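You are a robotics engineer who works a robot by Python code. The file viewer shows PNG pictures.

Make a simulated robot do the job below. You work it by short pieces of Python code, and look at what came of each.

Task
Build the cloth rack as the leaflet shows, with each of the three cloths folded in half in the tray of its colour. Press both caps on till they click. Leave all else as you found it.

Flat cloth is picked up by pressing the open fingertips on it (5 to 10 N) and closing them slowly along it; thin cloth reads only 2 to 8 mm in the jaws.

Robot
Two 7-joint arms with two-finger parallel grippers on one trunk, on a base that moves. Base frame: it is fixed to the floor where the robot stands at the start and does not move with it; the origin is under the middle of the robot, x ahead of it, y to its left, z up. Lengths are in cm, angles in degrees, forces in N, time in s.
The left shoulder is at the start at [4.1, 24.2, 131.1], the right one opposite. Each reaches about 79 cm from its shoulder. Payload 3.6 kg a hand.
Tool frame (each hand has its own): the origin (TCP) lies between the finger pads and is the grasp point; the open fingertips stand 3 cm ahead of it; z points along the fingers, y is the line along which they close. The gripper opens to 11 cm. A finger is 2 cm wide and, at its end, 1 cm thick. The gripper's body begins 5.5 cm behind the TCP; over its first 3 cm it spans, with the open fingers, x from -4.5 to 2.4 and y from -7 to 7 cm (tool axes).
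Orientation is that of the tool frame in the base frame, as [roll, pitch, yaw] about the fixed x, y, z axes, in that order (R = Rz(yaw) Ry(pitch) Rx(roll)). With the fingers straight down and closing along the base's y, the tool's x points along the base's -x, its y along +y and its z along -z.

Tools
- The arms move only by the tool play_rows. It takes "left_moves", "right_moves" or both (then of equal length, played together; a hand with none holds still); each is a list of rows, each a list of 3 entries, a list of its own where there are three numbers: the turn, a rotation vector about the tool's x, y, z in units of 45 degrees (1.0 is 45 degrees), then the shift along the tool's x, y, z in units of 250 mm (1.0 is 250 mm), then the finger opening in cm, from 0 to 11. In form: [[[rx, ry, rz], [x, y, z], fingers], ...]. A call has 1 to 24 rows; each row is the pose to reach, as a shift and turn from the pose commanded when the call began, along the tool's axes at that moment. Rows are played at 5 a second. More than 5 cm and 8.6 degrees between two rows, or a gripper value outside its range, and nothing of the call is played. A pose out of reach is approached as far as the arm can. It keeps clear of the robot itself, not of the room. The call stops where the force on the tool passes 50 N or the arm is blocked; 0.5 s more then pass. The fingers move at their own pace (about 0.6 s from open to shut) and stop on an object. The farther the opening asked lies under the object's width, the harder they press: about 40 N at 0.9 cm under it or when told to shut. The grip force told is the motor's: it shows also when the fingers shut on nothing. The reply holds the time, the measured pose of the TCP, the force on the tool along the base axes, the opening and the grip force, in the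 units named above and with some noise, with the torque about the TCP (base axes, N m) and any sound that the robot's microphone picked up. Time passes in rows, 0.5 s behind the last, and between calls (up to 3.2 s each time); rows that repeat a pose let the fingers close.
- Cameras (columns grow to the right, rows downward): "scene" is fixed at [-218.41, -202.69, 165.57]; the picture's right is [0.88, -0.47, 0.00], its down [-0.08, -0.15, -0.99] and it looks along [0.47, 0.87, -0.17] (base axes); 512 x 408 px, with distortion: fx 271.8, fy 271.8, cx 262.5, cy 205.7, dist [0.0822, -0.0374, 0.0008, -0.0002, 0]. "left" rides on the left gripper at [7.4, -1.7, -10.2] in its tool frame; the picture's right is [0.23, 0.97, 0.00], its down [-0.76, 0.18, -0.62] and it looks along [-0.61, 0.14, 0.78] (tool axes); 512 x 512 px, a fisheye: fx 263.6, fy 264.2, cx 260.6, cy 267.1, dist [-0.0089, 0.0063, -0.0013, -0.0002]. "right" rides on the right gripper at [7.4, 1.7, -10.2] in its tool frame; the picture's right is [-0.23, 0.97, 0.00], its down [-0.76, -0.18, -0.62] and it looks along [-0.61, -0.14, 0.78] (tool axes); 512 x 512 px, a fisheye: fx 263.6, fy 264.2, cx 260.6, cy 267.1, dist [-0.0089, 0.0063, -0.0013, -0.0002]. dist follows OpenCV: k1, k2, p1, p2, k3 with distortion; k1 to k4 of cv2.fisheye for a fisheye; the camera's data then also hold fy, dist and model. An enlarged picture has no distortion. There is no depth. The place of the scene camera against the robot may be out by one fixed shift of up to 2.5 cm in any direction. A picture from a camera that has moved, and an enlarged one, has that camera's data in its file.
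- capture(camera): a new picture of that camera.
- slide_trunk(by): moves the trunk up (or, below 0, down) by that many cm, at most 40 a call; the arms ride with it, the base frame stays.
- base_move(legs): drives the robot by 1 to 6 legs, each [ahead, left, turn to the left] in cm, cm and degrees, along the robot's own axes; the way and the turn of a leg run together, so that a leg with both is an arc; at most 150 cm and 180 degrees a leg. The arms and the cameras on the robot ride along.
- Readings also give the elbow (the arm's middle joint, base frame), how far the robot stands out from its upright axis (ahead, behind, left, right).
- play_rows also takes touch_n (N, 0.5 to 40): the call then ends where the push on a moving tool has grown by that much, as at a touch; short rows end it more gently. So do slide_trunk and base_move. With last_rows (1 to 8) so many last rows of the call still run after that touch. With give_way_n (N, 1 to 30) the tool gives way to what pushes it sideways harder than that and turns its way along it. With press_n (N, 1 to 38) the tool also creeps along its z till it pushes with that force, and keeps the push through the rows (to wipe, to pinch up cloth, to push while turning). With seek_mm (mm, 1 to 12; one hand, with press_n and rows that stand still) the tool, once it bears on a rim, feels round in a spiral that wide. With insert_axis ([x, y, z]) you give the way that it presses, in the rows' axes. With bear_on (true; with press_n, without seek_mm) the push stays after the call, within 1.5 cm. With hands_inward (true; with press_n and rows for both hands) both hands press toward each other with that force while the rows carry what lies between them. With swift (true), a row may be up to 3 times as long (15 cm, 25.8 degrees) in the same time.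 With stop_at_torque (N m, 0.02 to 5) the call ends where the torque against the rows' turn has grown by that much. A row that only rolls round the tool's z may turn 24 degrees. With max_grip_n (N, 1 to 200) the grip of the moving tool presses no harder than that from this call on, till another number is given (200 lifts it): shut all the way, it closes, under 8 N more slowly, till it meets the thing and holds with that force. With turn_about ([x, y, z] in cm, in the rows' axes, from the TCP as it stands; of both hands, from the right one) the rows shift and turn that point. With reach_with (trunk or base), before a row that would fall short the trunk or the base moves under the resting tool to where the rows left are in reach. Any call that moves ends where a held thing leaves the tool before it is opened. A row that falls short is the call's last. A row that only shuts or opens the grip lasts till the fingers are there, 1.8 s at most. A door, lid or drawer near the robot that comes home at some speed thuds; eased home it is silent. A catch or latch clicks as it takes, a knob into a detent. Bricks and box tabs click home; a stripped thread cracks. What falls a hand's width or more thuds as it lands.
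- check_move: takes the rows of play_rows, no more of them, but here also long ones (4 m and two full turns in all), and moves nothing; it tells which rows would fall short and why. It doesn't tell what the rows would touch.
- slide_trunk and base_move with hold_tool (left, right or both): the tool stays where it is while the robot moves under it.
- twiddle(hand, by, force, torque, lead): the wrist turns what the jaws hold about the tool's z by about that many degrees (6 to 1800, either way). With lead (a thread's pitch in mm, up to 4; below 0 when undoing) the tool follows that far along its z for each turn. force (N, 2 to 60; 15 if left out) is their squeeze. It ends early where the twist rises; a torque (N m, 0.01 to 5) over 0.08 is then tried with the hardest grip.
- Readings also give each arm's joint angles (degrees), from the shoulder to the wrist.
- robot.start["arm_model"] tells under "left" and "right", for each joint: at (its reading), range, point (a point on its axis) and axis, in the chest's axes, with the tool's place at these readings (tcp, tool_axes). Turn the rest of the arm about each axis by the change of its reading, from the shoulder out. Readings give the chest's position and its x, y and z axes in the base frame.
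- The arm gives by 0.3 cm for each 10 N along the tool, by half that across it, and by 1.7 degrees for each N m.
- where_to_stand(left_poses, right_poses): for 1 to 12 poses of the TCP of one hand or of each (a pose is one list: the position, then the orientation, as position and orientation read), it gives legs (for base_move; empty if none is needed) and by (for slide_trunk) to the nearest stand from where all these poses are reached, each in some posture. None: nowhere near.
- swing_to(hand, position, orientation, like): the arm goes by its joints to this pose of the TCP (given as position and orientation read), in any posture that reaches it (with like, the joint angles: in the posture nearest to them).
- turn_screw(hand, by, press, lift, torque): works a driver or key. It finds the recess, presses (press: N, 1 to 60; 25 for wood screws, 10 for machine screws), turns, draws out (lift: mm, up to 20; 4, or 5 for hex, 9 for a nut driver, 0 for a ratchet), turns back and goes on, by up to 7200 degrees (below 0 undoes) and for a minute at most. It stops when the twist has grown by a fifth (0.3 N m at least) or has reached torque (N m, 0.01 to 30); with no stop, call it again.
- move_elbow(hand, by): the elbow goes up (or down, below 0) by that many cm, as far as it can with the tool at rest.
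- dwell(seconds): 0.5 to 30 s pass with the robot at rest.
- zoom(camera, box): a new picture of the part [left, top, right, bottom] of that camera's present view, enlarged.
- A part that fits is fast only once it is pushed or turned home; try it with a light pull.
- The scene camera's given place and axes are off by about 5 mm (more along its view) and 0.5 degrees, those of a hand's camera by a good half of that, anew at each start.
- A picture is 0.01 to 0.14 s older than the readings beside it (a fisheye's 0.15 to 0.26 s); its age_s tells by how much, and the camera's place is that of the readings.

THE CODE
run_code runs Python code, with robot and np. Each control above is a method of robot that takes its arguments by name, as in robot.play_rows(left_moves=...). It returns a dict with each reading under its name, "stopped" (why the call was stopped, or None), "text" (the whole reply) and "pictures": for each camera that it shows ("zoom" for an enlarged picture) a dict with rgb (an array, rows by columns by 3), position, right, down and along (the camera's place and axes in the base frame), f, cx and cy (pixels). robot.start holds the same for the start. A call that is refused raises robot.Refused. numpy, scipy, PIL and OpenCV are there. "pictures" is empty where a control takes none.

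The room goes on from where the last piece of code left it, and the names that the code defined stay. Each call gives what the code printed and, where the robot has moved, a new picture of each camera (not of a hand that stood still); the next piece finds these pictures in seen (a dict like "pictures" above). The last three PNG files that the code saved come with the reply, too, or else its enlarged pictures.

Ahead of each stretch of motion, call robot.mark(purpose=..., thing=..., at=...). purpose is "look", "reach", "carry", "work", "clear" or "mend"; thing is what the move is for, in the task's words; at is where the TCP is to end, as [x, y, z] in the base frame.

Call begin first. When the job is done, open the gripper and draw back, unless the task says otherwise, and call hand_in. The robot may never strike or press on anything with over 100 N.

Request:
begin()

```text
The code runs in /workdir/runs/start0.
clock: 0.0
left_position: [34.43, -4.98, 114.66]
left_orientation: [-179.6, 0.0, -179.8]
left_force: [0.0, 0.0, 0.0]
left_ft_torque: [0.0, 0.0, 0.0]
left_opening: 11.0
left_grasp_force: 0.1
left_joint angles: [102.9, 5.1, -94.4, 102.9, 129.7, -101.3, 128.7]
left_elbow: [35.1, 23.99, 136.09]
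right_position: [15.27, -58.22, 105.78]
right_orientation: [-179.9, 0.2, -179.9]
right_force: [0.0, 0.0, 0.0]
right_ft_torque: [0.0, 0.0, 0.0]
right_opening: 11.0
right_grasp_force: 0.1
right_joint angles: [70.8, 14.3, 93.0, 117.3, 63.0, 128.0, 4.1]
right_elbow: [31.29, -34.7, 119.6]
trunk travel left (down, up): [-42.5, 33.8]
robot x, y, heading: [0.17, 0.15, -0.2]
stands out: [42.0, 28.0, 31.0, 65.0]
chest position: [2.17, -0.02, 131.19]
chest axes: [[0.9983, 0.0, -0.0591], [0.0, 1.0, 0.0002], [0.0591, -0.0002, 0.9983]]
at 0 s; pictures: scene, right, left
```

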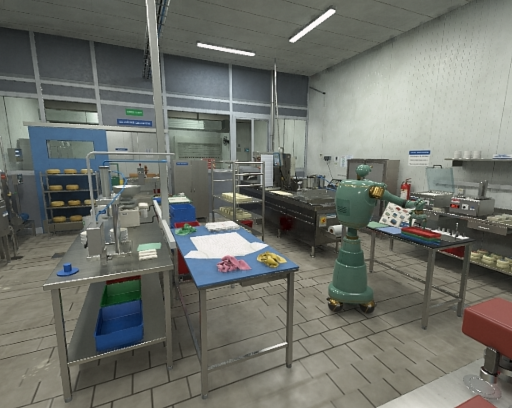

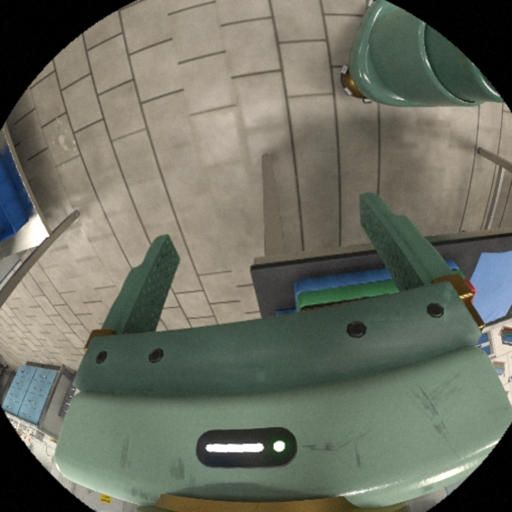

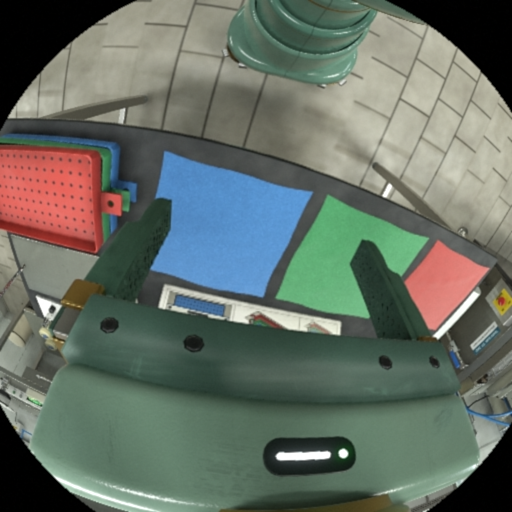

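```python
from PIL import Image
import cv2, json
print(robot.start.keys())
print(json.dumps(robot.start['arm_model'],default=lambda o:np.array(o).tolist()))
for k,v in robot.start['pictures'].items():
    print(k,{a:b for a,b in v.items() if a!='rgb'})
r=robot.zoom(camera='scene',box=[360,180,480,270])
Image.fromarray(r['pictures']['zoom']['rgb']).save('z1.png')
print(r['text'])
print({a:b for a,b in r['pictures']['zoom'].items() if a!='rgb'})
r=robot.zoom(camera='scene',box=[375,195,445,255])
Image.fromarray(r['pictures']['zoom']['rgb']).save('z2.png')
r=robot.zoom(camera='left',box=[0,100,200,340])
Image.fromarray(r['pictures']['zoom']['rgb']).save('z3.png')
```

```text
dict_keys(['stopped', 'text', 'clock', 'left_position', 'left_orientation', 'left_force', 'left_ft_torque', 'left_opening', 'left_grasp_force', 'left_joint angles', 'left_elbow', 'right_position', 'right_orientation', 'right_force', 'right_ft_torque', 'right_opening', 'right_grasp_force', 'right_joint angles', 'right_elbow', 'trunk travel left (down, up)', 'robot x, y, heading', 'stands out', 'chest position', 'chest axes', 'pictures', 'arm_model'])
{"left": {"at": [102.85, 5.06, -94.41, 102.92, 129.73, -101.3, 128.65], "range": [[-66.0, 170.0], [-23.0, 147.0], [-147.0, 147.0], [2.0, 144.0], [-164.0, 164.0], [-164.0, 164.0], [-172.0, 172.0]], "point": [[1.95, 17.39, 0.02], [1.95, 24.2, 0.02], [11.04, 25.02, 2.1], [32.54, 24.05, 6.78], [34.29, 14.55, 6.42], [32.0, -4.79, 4.4], [32.33, -4.83, -1.09]], "axis": [[0.0, -1.0, 0.0002], [-0.2228, 0.0002, 0.9749], [-0.9711, -0.0882, -0.2219], [0.2156, 0.0764, -0.9735], [0.1169, 0.9877, 0.1034], [-0.7064, 0.5424, 0.4547], [-0.0601, 0.0071, 0.9982]], "slides": [false, false, false, false, false, false, false], "tcp": [33.14, -4.92, -14.57], "tool_axes": [[-0.9982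, -0.0029, -0.06], [-0.0025, 1.0, -0.0073], [0.0601, -0.0071, -0.9982]]}, "right": {"at": [70.81, 14.27, 93.04, 117.28, 63.05, 127.97, 4.1], "range": [[-66.0, 170.0], [-23.0, 147.0], [-147.0, 147.0], [2.0, 144.0], [-164.0, 164.0], [-164.0, 164.0], [-172.0, 172.0]], "point": [[1.95, -17.34, 0.03], [1.95, -24.14, 0.03], [10.51, -26.45, -2.95], [29.78, -34.66, -9.81], [25.9, -43.48, -8.99], [13.34, -58.11, -5.6], [13.68, -58.12, -11.09]], "axis": [[0.0, -1.0, 0.0002], [-0.3283, -0.0002, -0.9446], [0.9154, -0.2465, -0.3182], [-0.3155, 0.0512, -0.9475], [-0.6417, -0.7472, 0.1733], [0.0948, -0.8651, -0.4926], [0.063, -0.003, -0.998]], "slides": [false, false, false, false, false, false, false], "tcp": [14.53, -58.16, -24.56], "tool_axes": [[-0.998, -0.002, -0.063], [-0.0018, 1.0, -0.0031], [0.063, -0.003, -0.998]]}}
scene {'position': array([-218.41, -202.69,  165.57]), 'right': array([ 0.8807, -0.4737,  0.    ]), 'down': array([-0.0808, -0.1502, -0.9854]), 'along': array([ 0.4667,  0.8678, -0.1705]), 'f': 271.8, 'cx': 262.5, 'cy': 205.7, 'fy': 271.8, 'dist': array([ 0.0822, -0.0374,  0.0008, -0.0002,  0.    ]), 'model': 'radial', 'age_s': 0.122}
right {'position': array([  7.93, -56.5 , 116.02]), 'right': array([ 0.2249,  0.9744, -0.0013]), 'down': array([ 0.7588, -0.1744,  0.6276]), 'along': array([ 0.6112, -0.1422, -0.7786]), 'f': 263.6, 'cx': 260.6, 'cy': 267.1, 'fy': 264.2, 'dist': array([-0.0089,  0.0063, -0.0013, -0.0002]), 'model': 'fisheye', 'age_s': 0.23}
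left {'position': array([ 27.02,  -6.59, 124.86]), 'right': array([-0.2302,  0.9731, -0.0068]), 'down': array([0.7596, 0.1842, 0.6237]), 'along': array([ 0.6082,  0.1384, -0.7817]), 'f': 263.6, 'cx': 260.6, 'cy': 267.1, 'fy': 264.2, 'dist': array([-0.0089,  0.0063, -0.0013, -0.0002]), 'model': 'fisheye', 'age_s': 0.215}
4.49 times; it has an f, cx and cy of its own
{'position': array([-218.41, -202.69,  165.57]), 'right': array([ 0.8807, -0.4737,  0.    ]), 'down': array([-0.0808, -0.1502, -0.9854]), 'along': array([ 0.4667,  0.8678, -0.1705]), 'f': 1221.7, 'cx': -432.3, 'cy': 119.5, 'age_s': 0.122}
at 0 s; pictures: z1.png, z2.png, z3.png
```

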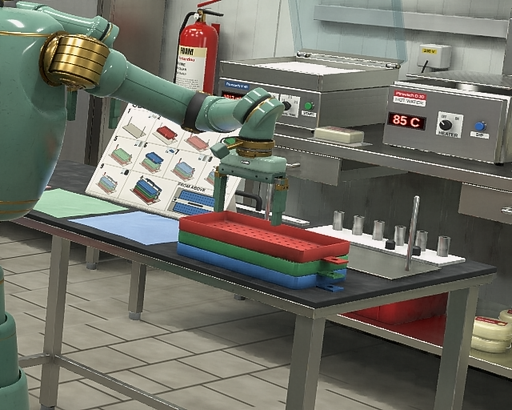

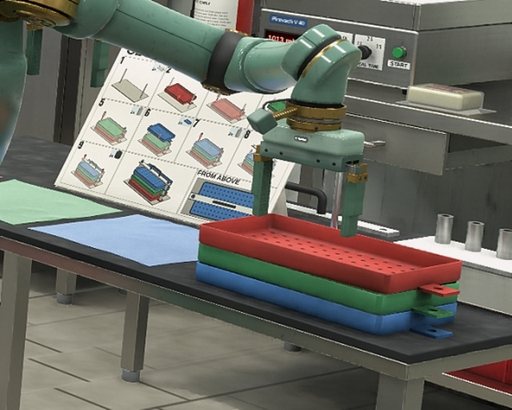

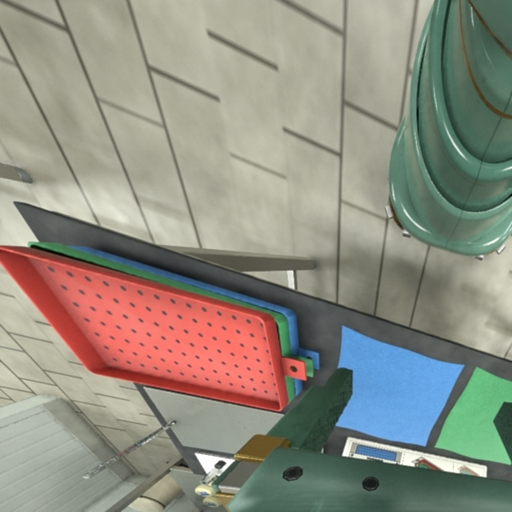

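```python
def Z(cam,box,name=None,up=2):
    r=robot.zoom(camera=cam,box=box)
    p=r['pictures']['zoom']
    if name:
        im=Image.fromarray(p['rgb'])
        im.resize((im.width*up,im.height*up),Image.LANCZOS).save(name)
    return p
zs1=Z('scene',[378,198,418,230],'z1.png')
zs2=Z('scene',[415,212,470,252],'z2.png')
zs3=Z('scene',[355,180,495,290],'z3.png')
```

```text
at 0 s; pictures: z1.png, z2.png, z3.png
```

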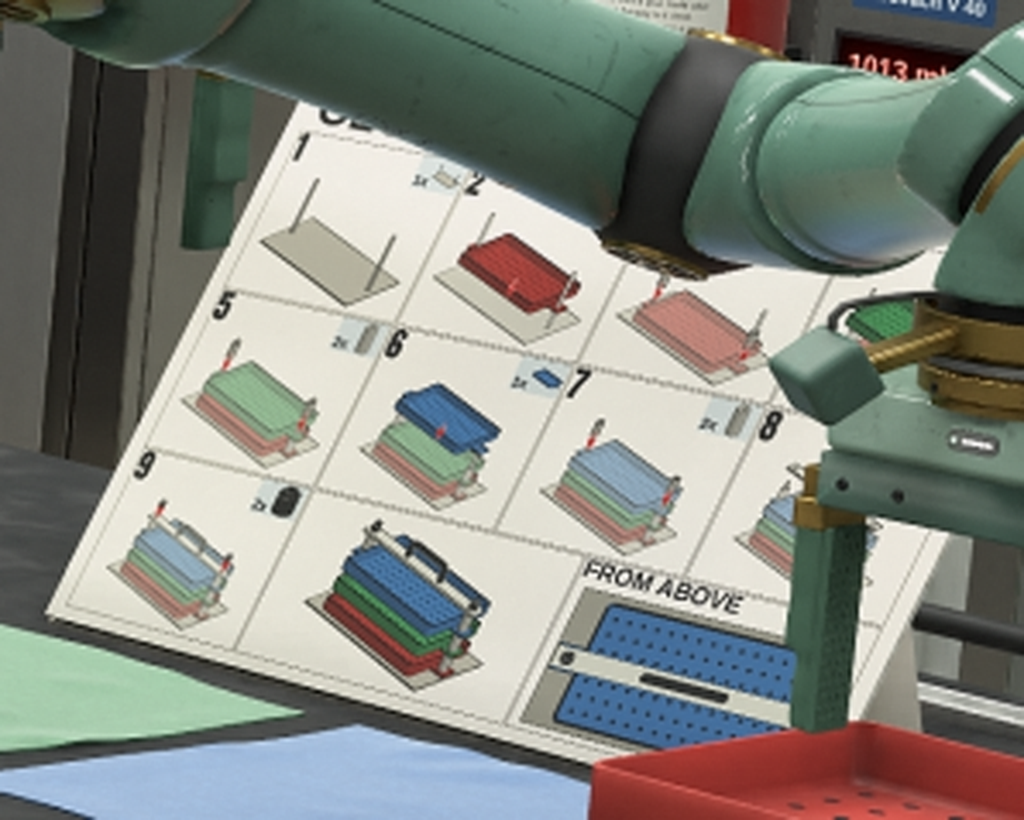

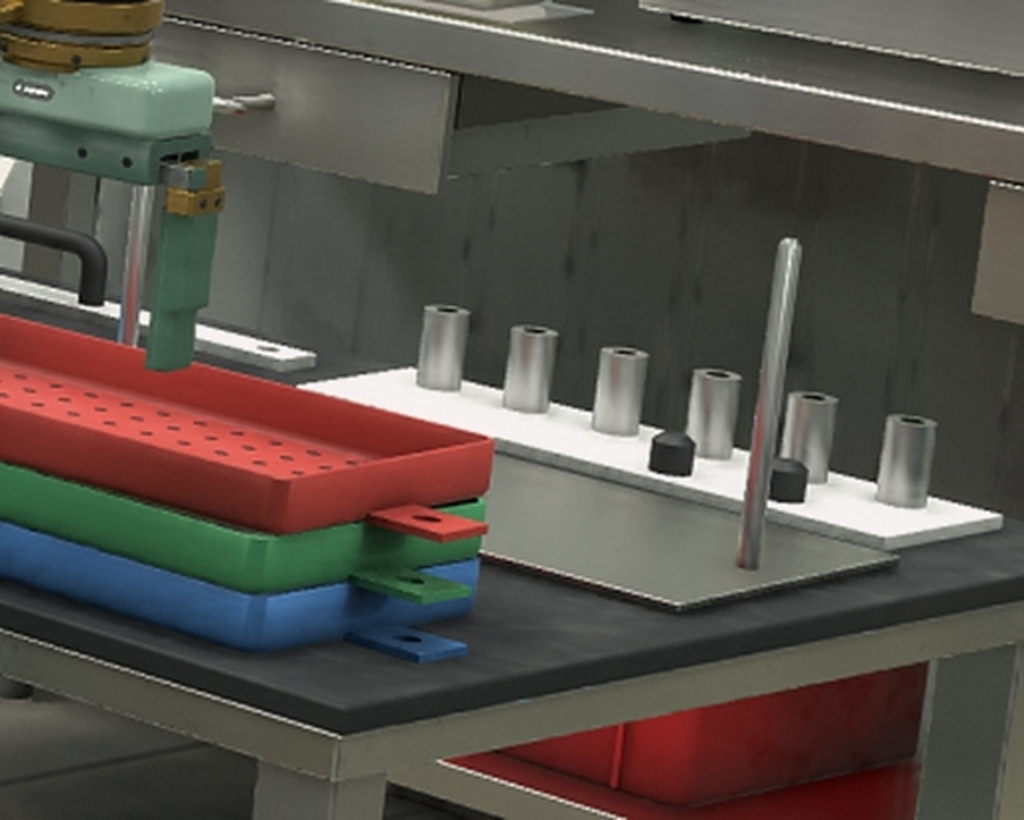

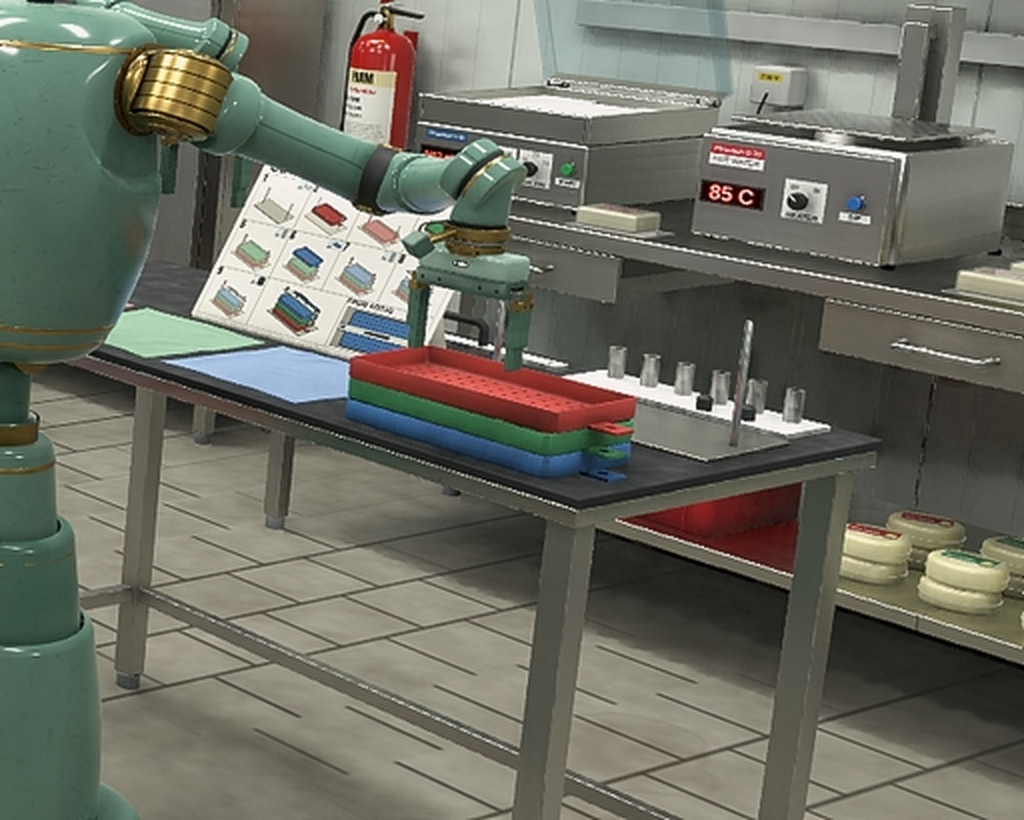

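```python
from scipy.spatial.transform import Rotation as Rot
from PIL import ImageDraw
def ray(p,u,v):
    f=p['f'];fy=p.get('fy',f)
    x=(u-p['cx'])/f;y=(v-p['cy'])/fy
    m=p.get('model')
    if m=='fisheye':
        td=np.hypot(x,y);k=p['dist'];t=td
        for i in range(20):
            t=td/(1+k[0]*t**2+k[1]*t**4+k[2]*t**6+k[3]*t**8)
        s=np.sin(t)/max(td,1e-9); d=np.array([x*s,y*s,np.cos(t)])
    elif m=='radial':
        q=cv2.undistortPoints(np.array([[[x,y]]],float),np.eye(3),np.array(p['dist']))[0,0]; d=np.array([q[0],q[1],1])
    else: d=np.array([x,y,1.])
    w=d[0]*np.array(p['right'])+d[1]*np.array(p['down'])+d[2]*np.array(p['along'])
    return np.array(p['position'],float),w/np.linalg.norm(w)
def proj(p,P):
    P=np.asarray(P,float);D=P-np.array(p['position'])
    x=D@np.array(p['right']);y=D@np.array(p['down']);z=D@np.array(p['along'])
    f=p['f'];fy=p.get('fy',f);m=p.get('model')
    if m=='fisheye':
        r=np.hypot(x,y);t=np.arctan2(r,z);k=p['dist']
        td=t*(1+k[0]*t**2+k[1]*t**4+k[2]*t**6+k[3]*t**8)
        a=x/np.maximum(r,1e-9)*td;b=y/np.maximum(r,1e-9)*td
    elif m=='radial':
        a=x/z;b=y/z;k=p['dist'];r2=a*a+b*b;s=1+k[0]*r2+k[1]*r2**2+k[4]*r2**3
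        a,b=a*s+2*k[2]*a*b+k[3]*(r2+2*a*a),b*s+k[2]*(r2+2*b*b)+2*k[3]*a*b
    else:
        z=np.where(z>1e-6,z,1e-6);a=x/z;b=y/z
    return np.stack([a*f+p['cx'],b*fy+p['cy']],-1)
def onz(p,u,v,z):
    o,d=ray(p,u,v);return o+d*(z-o[2])/d[2]
def tri(*obs):
    A=np.zeros((3,3));b=np.zeros(3);R=[]
    for p,u,v in obs:
        o,d=ray(p,u,v);M=np.eye(3)-np.outer(d,d);A+=M;b+=M@o;R.append((M,o))
    X=np.linalg.solve(A,b)
    return X.round(2),[round(float(np.linalg.norm(M@(X-o))),2) for M,o in R]
def ortho(p,z,xr,yr,s=10,name=None,grid=5):
    xs=np.arange(xr[1],xr[0],-1/s);ys=np.arange(yr[1],yr[0],-1/s)
    Y,X=np.meshgrid(ys,xs);P=np.stack([X,Y,np.full_like(X,z)],-1)
    uv=proj(p,P).astype(np.float32)
    im=cv2.remap(np.ascontiguousarray(p['rgb']),uv[...,0],uv[...,1],cv2.INTER_CUBIC)
    if name:
        I=Image.fromarray(im);d=ImageDraw.Draw(I,'RGBA')
        if grid:
            for x in np.arange(np.ceil(xr[0]/grid)*grid,xr[1],grid):
                d.line([(0,(xr[1]-x)*s),(I.width,(xr[1]-x)*s)],fill=(255,255,0,70));d.text((2,(xr[1]-x)*s),'%g'%x,fill=(255,255,0,255))
            for y in np.arange(np.ceil(yr[0]/grid)*grid,yr[1],grid):
                d.line([((yr[1]-y)*s,0),((yr[1]-y)*s,I.height)],fill=(255,255,0,70));d.text(((yr[1]-y)*s+2,2),'%g'%y,fill=(255,255,0,255))
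        I.save(name)
    return im
np.set_printoptions(precision=2,suppress=True)
P0=robot.start['pictures']
L0=P0['left'];R0=P0['right'];S0=P0['scene']
# blue cloth corners
print(tri((L0,166,151),(zs3,290/2,403/2)))
print(tri((L0,264,296),(zs3,283/2,345/2)))
print(tri((L0,277,298),(zs3,265/2,342/2)))
print('table corner',tri((R0,251,266),(zs3,578/2,503/2)))
print('blue',tri((L0,166,151),(R0,481,253)))
zr=Z('right',[230,220,512,400],'z1.png')
zl=Z('left',[130,120,400,390],'z2.png')
```

```text
(array([ 38.23, -18.5 ,  86.08]), [0.53, 0.53])
(array([63.82,  2.56, 86.74]), [0.01, 0.01])
(array([63.63,  5.43, 86.68]), [0.2, 0.2])
table corner (array([ 31.28, -63.29,  85.36]), [0.2, 0.2])
blue (array([ 39.17, -19.53,  84.16]), [0.02, 0.02])
at 0 s; pictures: z1.png, z2.png
```

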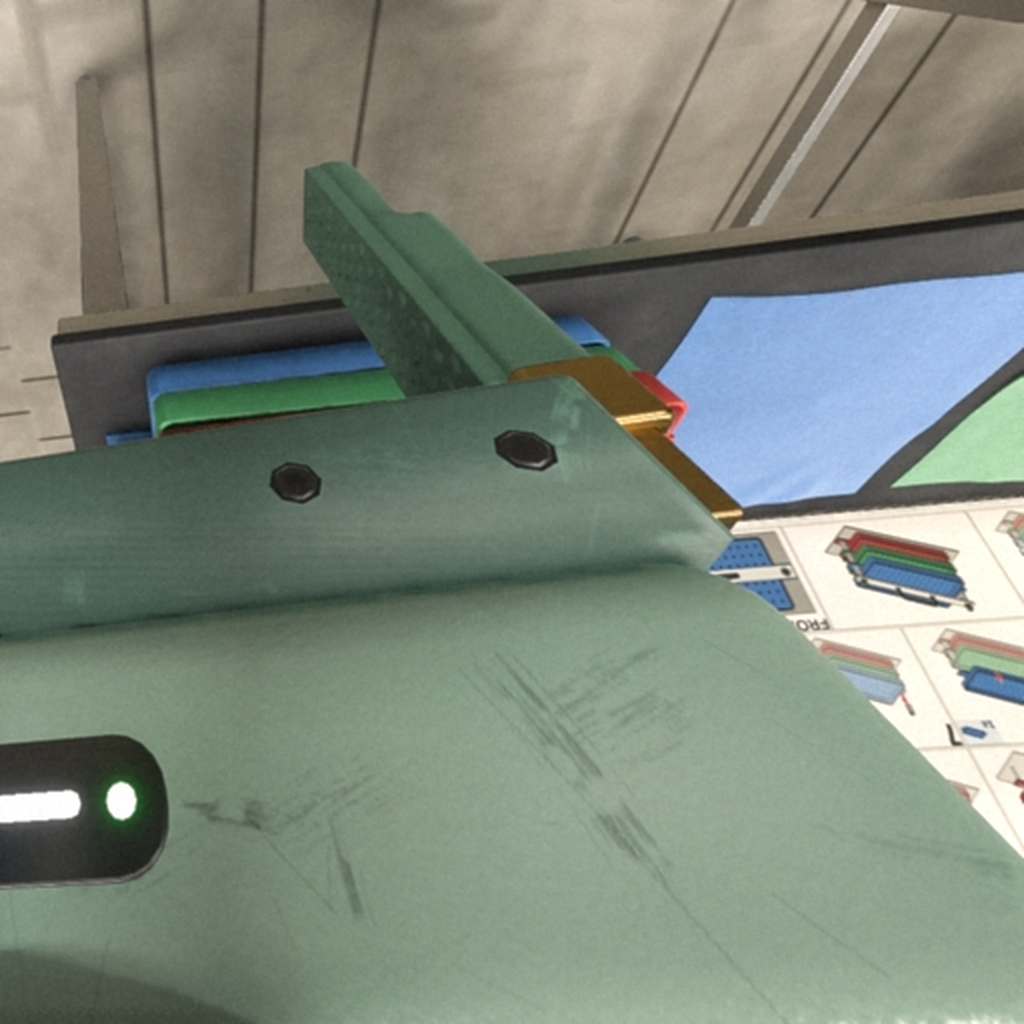

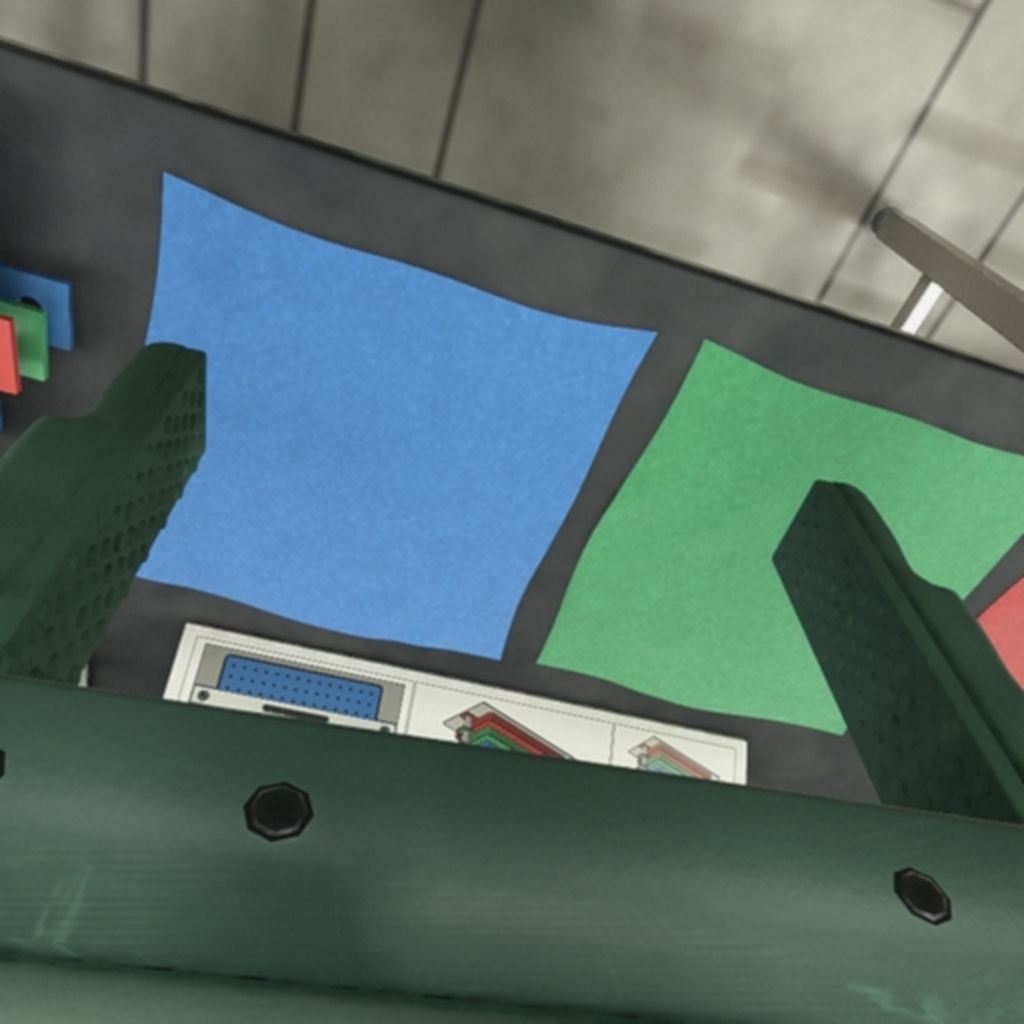

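```python
print(tri((zl,164/2,172/2),(zr,710/2,296/2)))
print(tri((zl,501/2,659/2),(zr,856/2,492/2)))
print(tri((zl,537/2,663/2),(zr,889/2,486/2)))
ortho(L0,85,(25,100),(-70,70),8,'o1.png');
ortho(zs3,85,(25,100),(-70,70),8,'o2.png');
```

```text
(array([ 39.06, -19.67,  84.27]), [0.12, 0.12])
(array([66.55,  3.25, 84.24]), [0.07, 0.07])
(array([66.48,  5.92, 84.08]), [0.08, 0.08])
at 0 s; pictures: o1.png, o2.png
```

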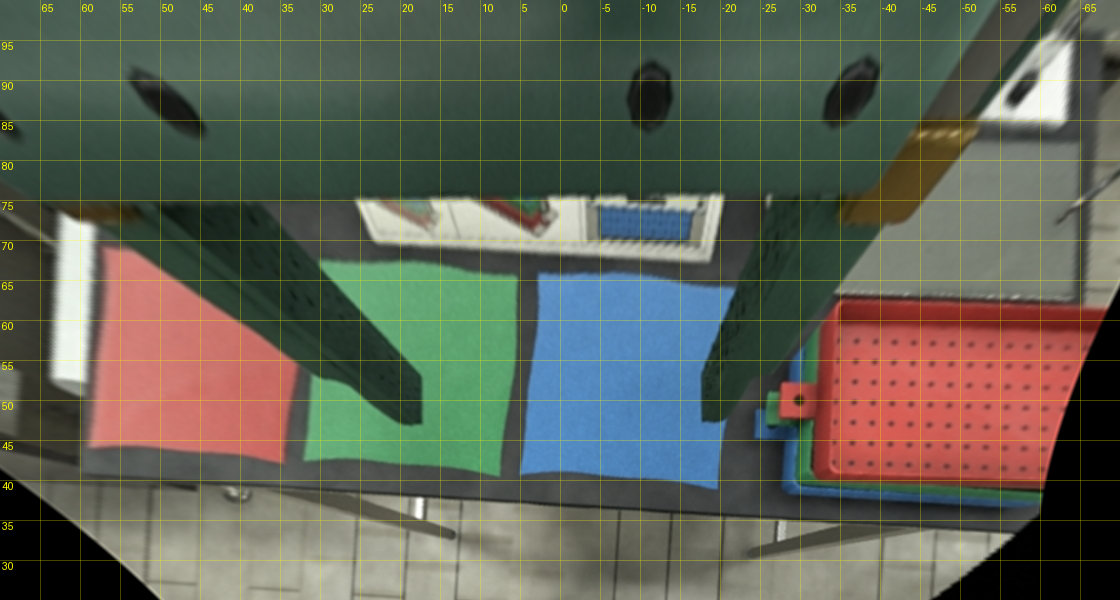

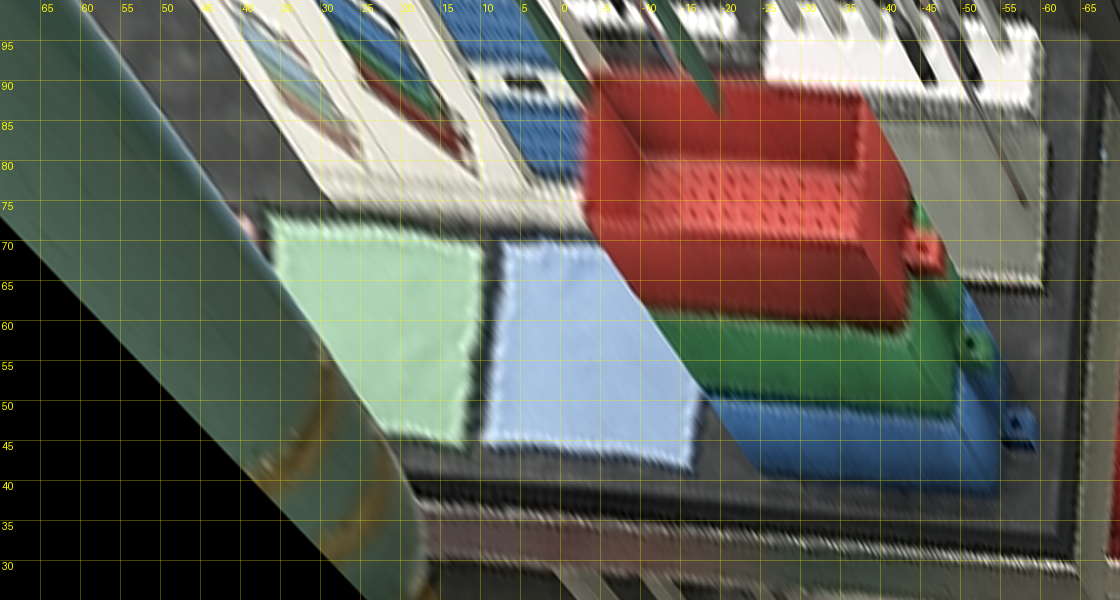

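```python
zb=Z('scene',[315,160,485,335],'z1.png')
print(zb['rgb'].shape)
zl2=Z('left',[380,200,512,380],'z2.png')
print('legs',onz(L0,145,100,0),onz(L0,376,165,0),onz(R0,269,156,0))
for poses in ([[90,-45,90,180,0,180]],[[90,-45,90,180,0,-90]],[[72,-59,95,180,0,-90]],[[72,-28,95,180,0,-90]]):
    r=robot.where_to_stand(right_poses=poses);print(poses,r['text'])
r=robot.where_to_stand(left_poses=[[56,56.5,87,180,0,90]],right_poses=[[56,35.5,87,180,0,-90]]);print(r)
r=robot.where_to_stand(left_poses=[[47,-32,95,180,0,90]],right_poses=[[47,-54,95,180,0,-90]]);print(r)
```

```text
(410, 512, 3)
legs [ 39.53 -60.27   0.  ] [45.96 57.23  0.  ] [ 38.46 -59.89   0.  ]
[[90, -45, 90, 180, 0, 180]] legs: [[22.5, -22.5, 0.0], [0.0, 0.0, 60.0]]
by: -10.0
[[90, -45, 90, 180, 0, -90]] legs: [[22.5, -22.5, 0.0], [0.0, 0.0, 60.0]]
by: -10.0
[[72, -59, 95, 180, 0, -90]] legs: [[22.5, -15.0, 0.0]]
by: -10.0
[[72, -28, 95, 180, 0, -90]] legs: [[15.0, 0.0, 0.0]]
by: -20.0
{'stopped': None, 'text': 'legs: [[22.5, 37.5, 0.0]]\nby: 0.0', 'legs': [[22.5, 37.5, 0.0]], 'by': 0.0, 'pictures': {}}
{'stopped': None, 'text': 'legs: [[15.0, -22.5, 0.0]]\nby: 0.0', 'legs': [[15.0, -22.5, 0.0]], 'by': 0.0, 'pictures': {}}
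at 0 s; pictures: scene, z1.png, z2.png
```

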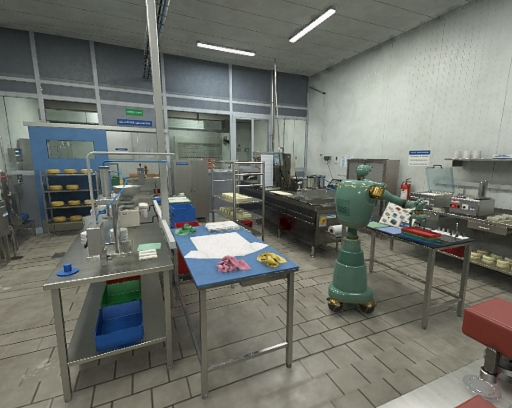

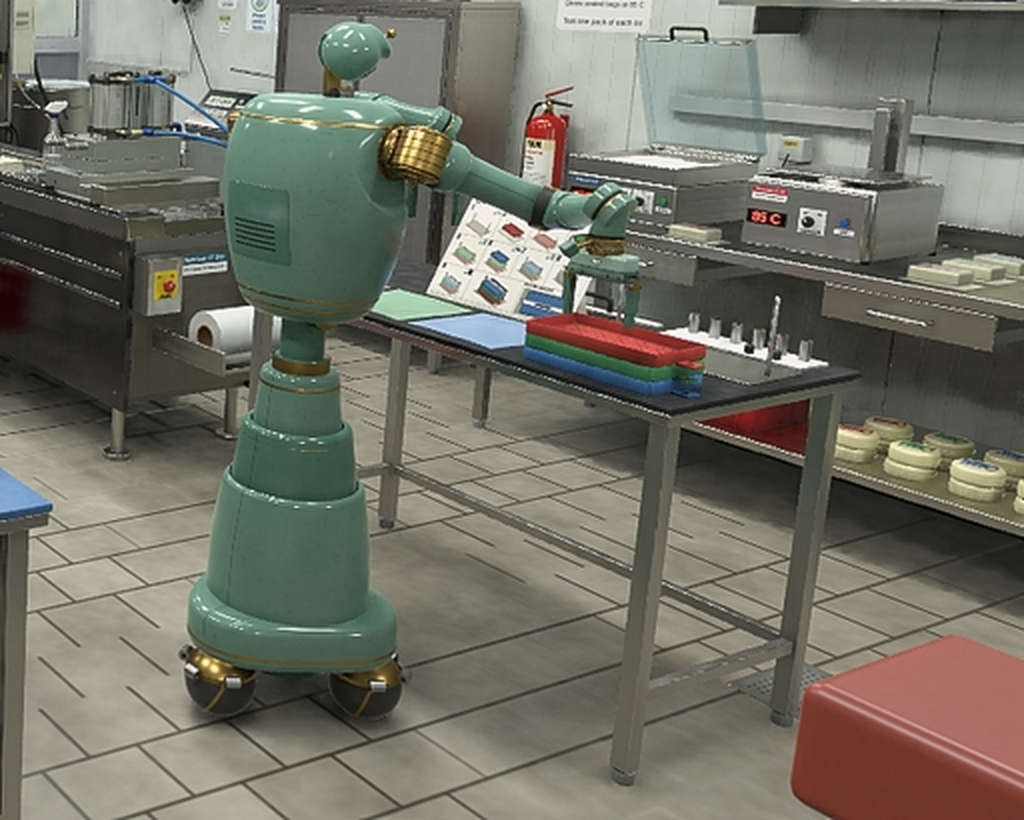

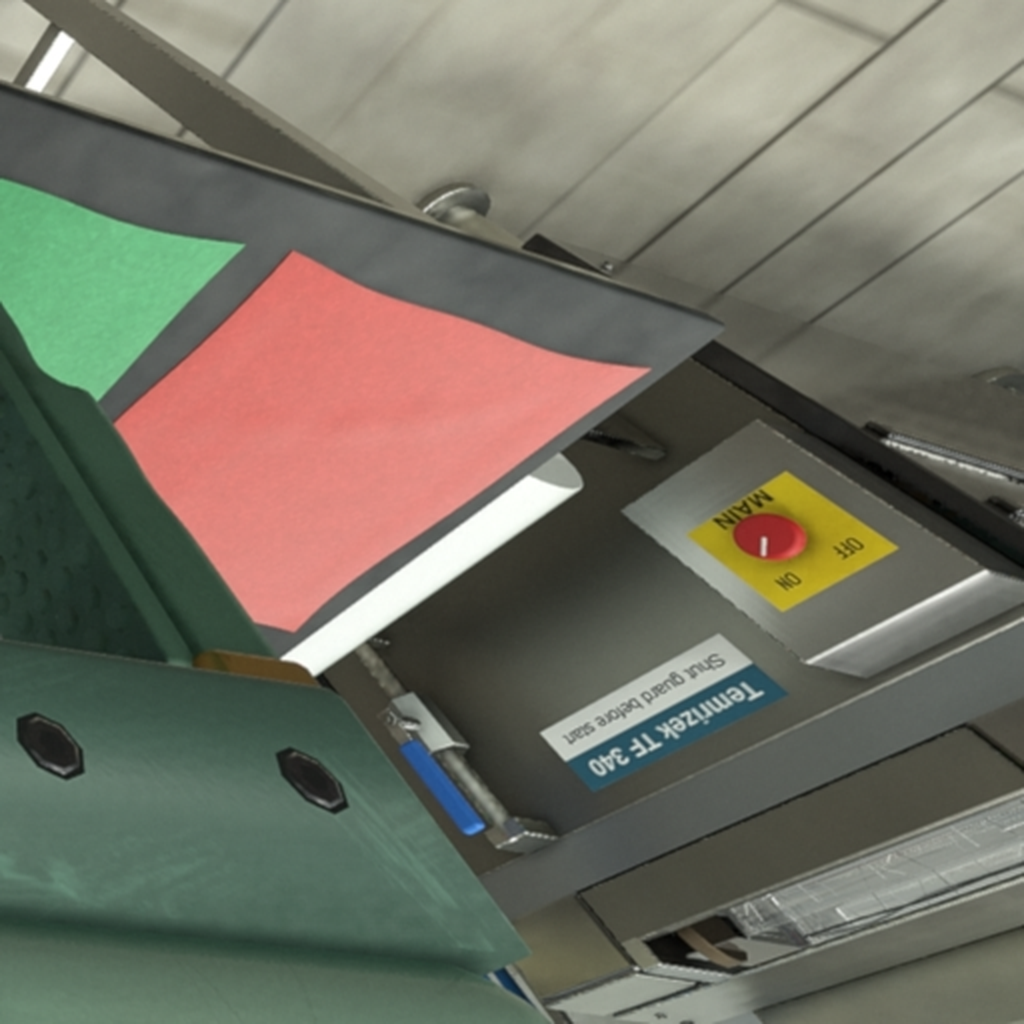

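```python
print('machine feet',onz(zb,118/2,455/2,0),onz(zb,225/2,437/2,0),onz(L0,*proj(L0,np.array(zl2['position'])+100*ray(zl2,455/2,205/2)[1]),0))
print('legs scene',onz(zb,622/2,778/2,0),onz(zb,783/2,720/2,0),onz(zb,387/2,525/2,0))
def onplane(p,u,v,P,n):
    o,d=ray(p,u,v);n=np.array(n,float);return o+d*((np.array(P)-o)@n)/(d@n)
n=np.array([218.41,202.69,0]);n/=np.linalg.norm(n);t=np.array([n[1],-n[0],0])
for nm,(u,v) in dict(chestbotL=(250,300),chestbotR=(368,305),chestbot=(310,322),chestR=(408,215),chestL=(222,190),waistL=(282,340),waistR=(323,345),c1L=(259,385),c1R=(341,388),c2L=(243,430),c2R=(351,435),c3L=(224,480),c3R=(362,490),baseL=(188,620),baseR=(398,630),wL=(180,680),wR=(410,680),head=(352,22)).items():
    P=onplane(zb,u/2,v/2,[0,0,0],n);print(nm,round(P@t,1),round(P[2],1))
# scene camera check with right finger tips
for s in (-6,6):
    print(proj(zs3,[15.27,-58.22+s,102.78])*2)
# scene: table plane as it sees it
for nm,(u,v) in dict(tc=(345,712),pl1=(680,608),pl2=(897,562),post=(748,568),sp1=(440,386),sp2=(526,408),sp3=(615,431),sp4=(710,455),sp5=(805,479),sp6=(902,503),cap1=(670,471),cap2=(786,498),hb=(268,355),b1=(893,548),b2=(1002,525)).items():
    print(nm,onz(zs2,u/2,v/2,86.2))
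P=onz(zs2,748/2,568/2,86.5);print(P,onplane(zs2,790/2,238/2,P,n), onplane(zs2,738/2,560/2,P,n)-onplane(zs2,759/2,562/2,P,n))
P=onz(zs2,902/2,503/2,86.6);print(P,onplane(zs2,912/2,420/2,P,n), onplane(zs2,877/2,495/2,P,n)-onplane(zs2,927/2,499/2,P,n))
```

```text
machine feet [ 70.03 150.53   0.  ] [117.87 146.7    0.  ] [ 62.36 141.04   0.  ]
legs scene [ 40.79 -56.13   0.  ] [ 95.28 -60.05  -0.  ] [105.07  60.59   0.  ]
chestbotL -12.8 96.7
chestbotR 12.3 97.5
chestbot 0.4 92.6
chestR 19.2 118.1
chestL -20.1 121.6
waistL -5.4 88.0
waistR 3.4 87.6
c1L -9.9 76.9
c1R 7.8 78.0
c2L -12.9 65.8
c2R 10.5 67.3
c3L -16.6 53.2
c3R 13.6 54.6
baseL -23.4 16.9
baseR 23.3 22.2
wL -24.7 1.1
wR 26.6 10.5
head 5.3 159.3
[521.76 382.14]
[425.22 359.46]
tc [ 29.16 -64.44  86.2 ]
pl1 [ 59.83 -62.7   86.2 ]
pl2 [ 77.74 -63.51  86.2 ]
post [ 69.98 -60.51  86.2 ]
sp1 [ 92.49 -32.35  86.2 ]
sp2 [ 91.87 -37.43  86.2 ]
sp3 [ 91.21 -42.55  86.2 ]
sp4 [ 90.63 -47.78  86.2 ]
sp5 [ 90.08 -52.85  86.2 ]
sp6 [ 89.64 -57.8   86.2 ]
cap1 [ 85.37 -48.55  86.2 ]
cap2 [ 85.28 -54.39  86.2 ]
hb [ 90.78 -23.52  86.2 ]
b1 [ 80.25 -62.07  86.2 ]
b2 [ 89.75 -62.48  86.2 ]
[ 68.89 -61.05  86.5 ] [ 68.95 -61.11 103.52] [-0.62  0.67  0.02]
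[ 88.08 -58.53  86.6 ] [ 88.07 -58.52  91.08] [-1.52  1.63  0.01]
at 0 s; pictures: none, as the robot has not moved
```

```python
from scipy.optimize import least_squares
AM=robot.start['arm_model']
def fk(h,q):
    m=AM[h];R=np.eye(3);t=np.zeros(3);pts=[]
    for i in range(7):
        a=np.array(m['axis'][i]);a=a/np.linalg.norm(a);p=np.array(m['point'][i])
        pts.append(R@p+t)
        Ri=Rot.from_rotvec(a*np.radians(q[i]-m['at'][i])).as_matrix()
        t=R@(p-Ri@p)+t;R=R@Ri
    return R@np.array(m['tcp'])+t,R@np.array(m['tool_axes']).T,pts
CA=np.array(robot.start['chest axes']).T
def chest(base,dz=0):
    Rz=Rot.from_euler('z',base[2],degrees=True).as_matrix()
    return np.array([base[0],base[1],131.19+dz])+Rz@np.array([2.0,-0.15,0]),Rz@CA
def RPY(o): return Rot.from_euler('xyz',o,degrees=True).as_matrix()
def ik(h,P,R,base,dz=0,q0=None):
    c,C=chest(base,dz);p=C.T@(np.array(P)-c);Rt=C.T@R
    q0=np.array(q0 if q0 is not None else AM[h]['at'],float);rg=np.array(AM[h]['range'])
    def f(q):
        a,b,_=fk(h,q);return np.r_[a-p,20*Rot.from_matrix(b@Rt.T).as_rotvec(),0.0005*(q-q0)]
    s=least_squares(f,np.clip(q0,rg[:,0]+3.1,rg[:,1]-3.1),bounds=(rg[:,0]+3,rg[:,1]-3))
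    el=C@fk(h,s.x)[2][3]+c
    return s.x.round(0),round(float(np.linalg.norm(s.fun[:6])),2),el.round(0)
def TR(yaw,tilt=0,az=0):
    # tool down, tool x at azimuth yaw; fingers then leaned by tilt toward azimuth az
    ax=np.array([np.sin(np.radians(az)),-np.cos(np.radians(az)),0])
    return Rot.from_rotvec(ax*np.radians(tilt)).as_matrix()@RPY([180,0,yaw])
print(TR(180,30,0))
for b in ([10,44,3],[12,40,3],[15,35,3]):
    print(b,ik('left',[56,55.5,87],TR(93),b),ik('right',[56,36.5,87],TR(-87),b))
for b in ([10,-40,3],[12,-35,3],[18,-25,3],[20,-22,3]):
  for z,t in ((108,0),(95,30)):
    print(b,z,ik('left',[52 if t==0 else 42,-33,z],TR(93,t),b),ik('right',[52 if t==0 else 42,-52,z],TR(-87,t),b))
zt=Z('left',[0,120,150,270],'z1.png')
ortho(zt,93.4,(30,62),(-62,-20),24,'o1.png',grid=2);
```

```text
[[-0.87  0.    0.5 ]
 [ 0.    1.    0.  ]
 [-0.5   0.   -0.87]]
[10, 44, 3] (array([  71.,   17., -103.,   73.,   95.,  -77.,   -6.]), 0.0, array([ 40.,  76., 119.])) (array([ 62., -18.,  40.,   5., 103.,  93.,  79.]), 7.15, array([ 42.,  29., 117.]))
[12, 40, 3] (array([  71.,   25., -105.,   82.,   93.,  -76.,   -5.]), 0.0, array([ 41.,  76., 119.])) (array([ 65., -20., 144.,   5.,   5.,  88.,  83.]), 7.58, array([ 42.,  26., 115.]))
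[15, 35, 3] (array([  72.,   35., -108.,   92.,   90.,  -73.,   -5.]), 0.0, array([ 42.,  76., 121.])) (array([ 64., -20., 144.,   5.,  14.,  87.,  79.]), 9.82, array([ 45.,  21., 114.]))
[10, -40, 3] 108 (array([  79.,   20.,  -81.,  100.,  118., -119.,   28.]), 0.0, array([ 42.,  -6., 124.])) (array([118., -20., 144.,  88.,  37.,  90.,  16.]), 13.29, array([ 43., -54., 142.]))
[10, -40, 3] 95 (array([  92.,    7., -133.,  125.,   62.,  -91.,   75.]), 0.0, array([ 44., -12., 128.])) (array([ 94., -20., 144., 133., 101., 113., -84.]), 15.36, array([ 45., -53., 129.]))
[12, -35, 3] 108 (array([  80.,   13.,  -83.,   98.,  118., -119.,   34.]), 0.0, array([ 45.,  -5., 124.])) (array([126., -20., 144., 108.,  49.,  77.,   3.]), 10.51, array([ 43., -49., 145.]))
[12, -35, 3] 95 (array([  90.,   -2., -130.,  121.,   70.,  -96.,   80.]), 0.0, array([ 46., -13., 127.])) (array([ 92., -20., 144., 139., 106., 114., -88.]), 11.51, array([ 47., -48., 128.]))
[18, -25, 3] 108 (array([  82.,   -4.,  -87.,   94.,  118., -116.,   46.]), 0.0, array([ 51.,  -4., 125.])) (array([133., -20., 144., 131.,  64.,  55., -12.]), 3.83, array([ 47., -39., 149.]))
[18, -25, 3] 95 (array([  81.,  -20., -123.,  109.,   82., -109.,   86.]), 0.0, array([ 49., -12., 123.])) (array([ 80., -20., 144., 141., 120., 120., -94.]), 4.71, array([ 51., -39., 122.]))
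[20, -22, 3] 108 (array([  82.,   -9.,  -88.,   92.,  118., -116.,   49.]), 0.0, array([ 53.,  -4., 125.])) (array([135., -20., 144., 135.,  69.,  49., -15.]), 1.63, array([ 49., -36., 149.]))
[20, -22, 3] 95 (array([  68.,  -20., -117.,  104.,   82., -124.,   86.]), 0.0, array([ 48., -10., 118.])) (array([ 73., -20., 144., 141., 125., 126., -97.]), 3.66, array([ 52., -36., 119.]))
at 0 s; pictures: z1.png, o1.png
```

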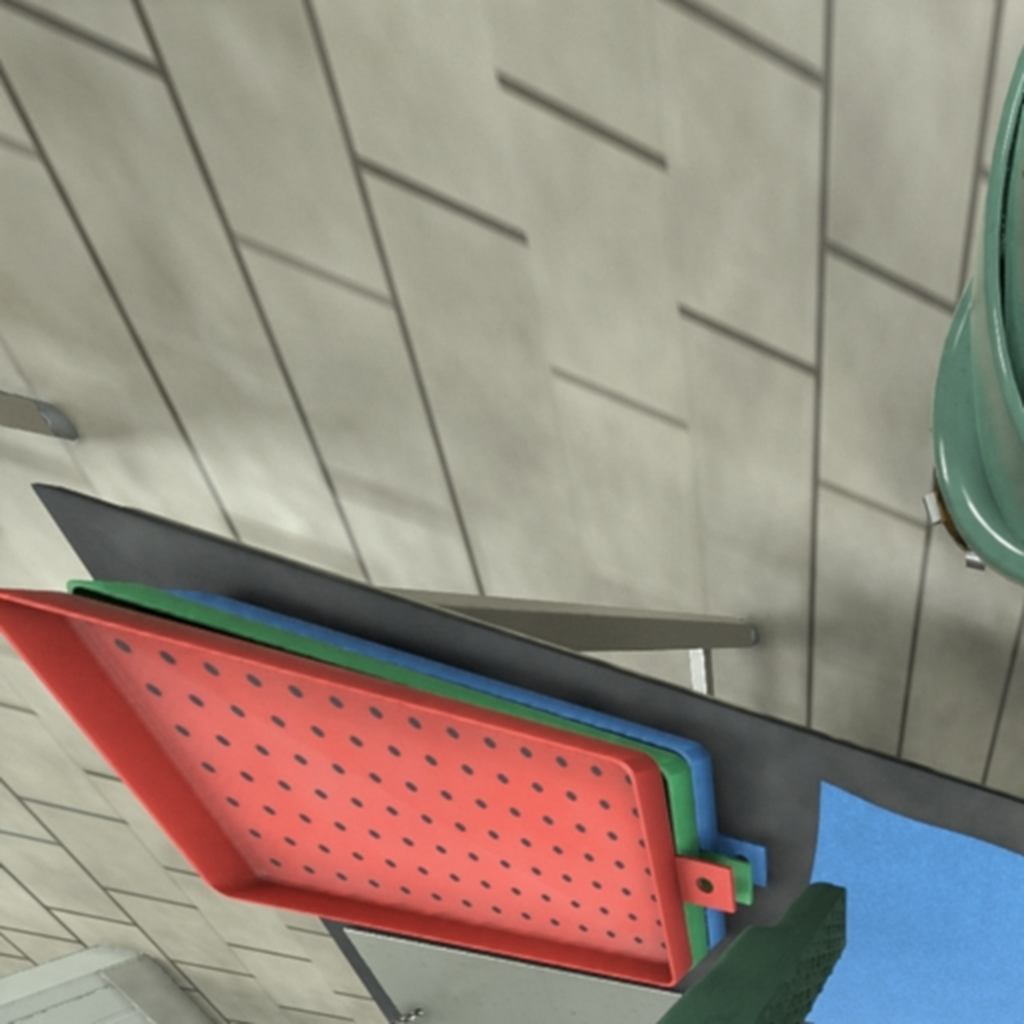

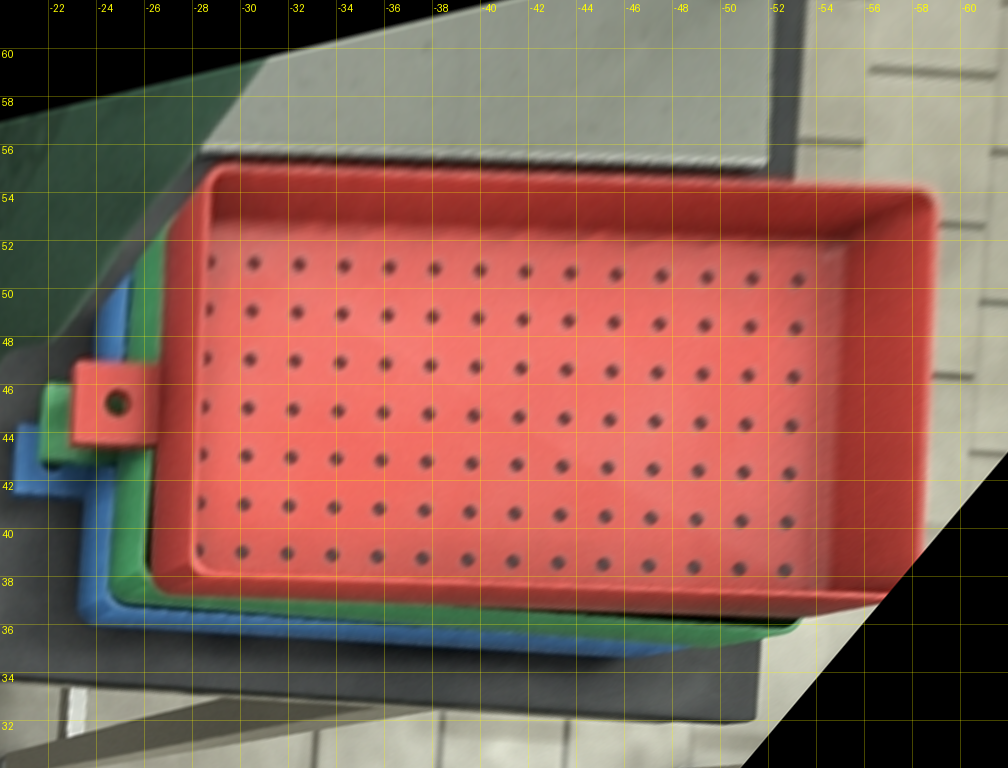

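```python
rng=np.random.default_rng(0)
def iks(h,P,R,base,dz=0,n=12):
    out=[]
    for s5,s6 in ((95,-80),(-95,80),(-95,-80),(95,80),(0,80),(0,-80)):
      for s7 in (-100,0,100):
        q,e,el=ik(h,P,R,base,dz,[75,20,-95,85,s5,s6,s7])
        if e<0.1 and not any(np.abs(q[4:]-o[0][4:]).max()<40 for o in out): out.append((q,el))
    return out
for h,P,R in (('right',[56,36.5,87],TR(-87)),('right',[56,36.5,108],TR(-87)),('right',[56,36.5,108],TR(180)),('right',[56,36.5,108],TR(90)),('left',[56,55.5,108],TR(93))):
    print(h,P)
    for o in iks(h,P,R,[12,44,3]): print('  ',o)
```

```text
right [56, 36.5, 87]
   (array([  69.,   21., -102.,   82.,   91.,  -80.,    0.]), array([ 45.,  13., 118.]))
   (array([  57.,   22.,  -85.,   82., -150.,   93.,  125.]), array([ 42.,  12., 114.]))
   (array([  93.,    6., -144.,   82.,  -90.,   43.,  150.]), array([ 48.,  20., 129.]))
   (array([ 31.,   8., -40.,  82., 161., 122.,  86.]), array([ 34.,  18., 104.]))
right [56, 36.5, 108]
   (array([ 109.,   24., -117.,  102.,  123.,  -79.,    5.]), array([ 47.,  11., 138.]))
   (array([  83.,   28.,  -84.,  102., -136.,  113.,  126.]), array([ 46.,   9., 126.]))
   (array([ 128.,    8., -144.,  102.,  -66.,   51.,  137.]), array([ 44.,  19., 147.]))
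right [56, 36.5, 108]
   (array([ 108.,   24., -116.,  102.,  123.,  -81.,   99.]), array([ 47.,  11., 137.]))
   (array([ 102.,   26., -109.,  102., -111.,   88., -129.]), array([ 47.,  10., 135.]))
   (array([ 126.,   10., -142.,  102.,  -71.,   53., -129.]), array([ 45.,  18., 146.]))
right [56, 36.5, 108]
   (array([  87.,   28.,  -89.,  102.,  118., -108., -159.]), array([ 46.,   9., 128.]))
   (array([ 126.,   10., -142.,  102.,  138.,  -53.,  169.]), array([ 45.,  18., 146.]))
   (array([  94.,   28.,  -99.,  102., -121.,   98.,  -43.]), array([ 47.,   9., 131.]))
   (array([ 126.,   10., -141.,  102.,  -71.,   54.,  -38.]), array([ 45.,  18., 146.]))
left [56, 55.5, 108]
   (array([ 108.,   23., -117.,   99.,  124.,  -80.,    4.]), array([ 43.,  79., 138.]))
   (array([  84.,   27.,  -85.,   99., -135.,  112.,  125.]), array([ 43.,  81., 127.]))
   (array([ 127.,    7., -144.,   99.,  -65.,   52.,  134.]), array([ 42.,  72., 146.]))
at 0 s; pictures: none, as the robot has not moved
```

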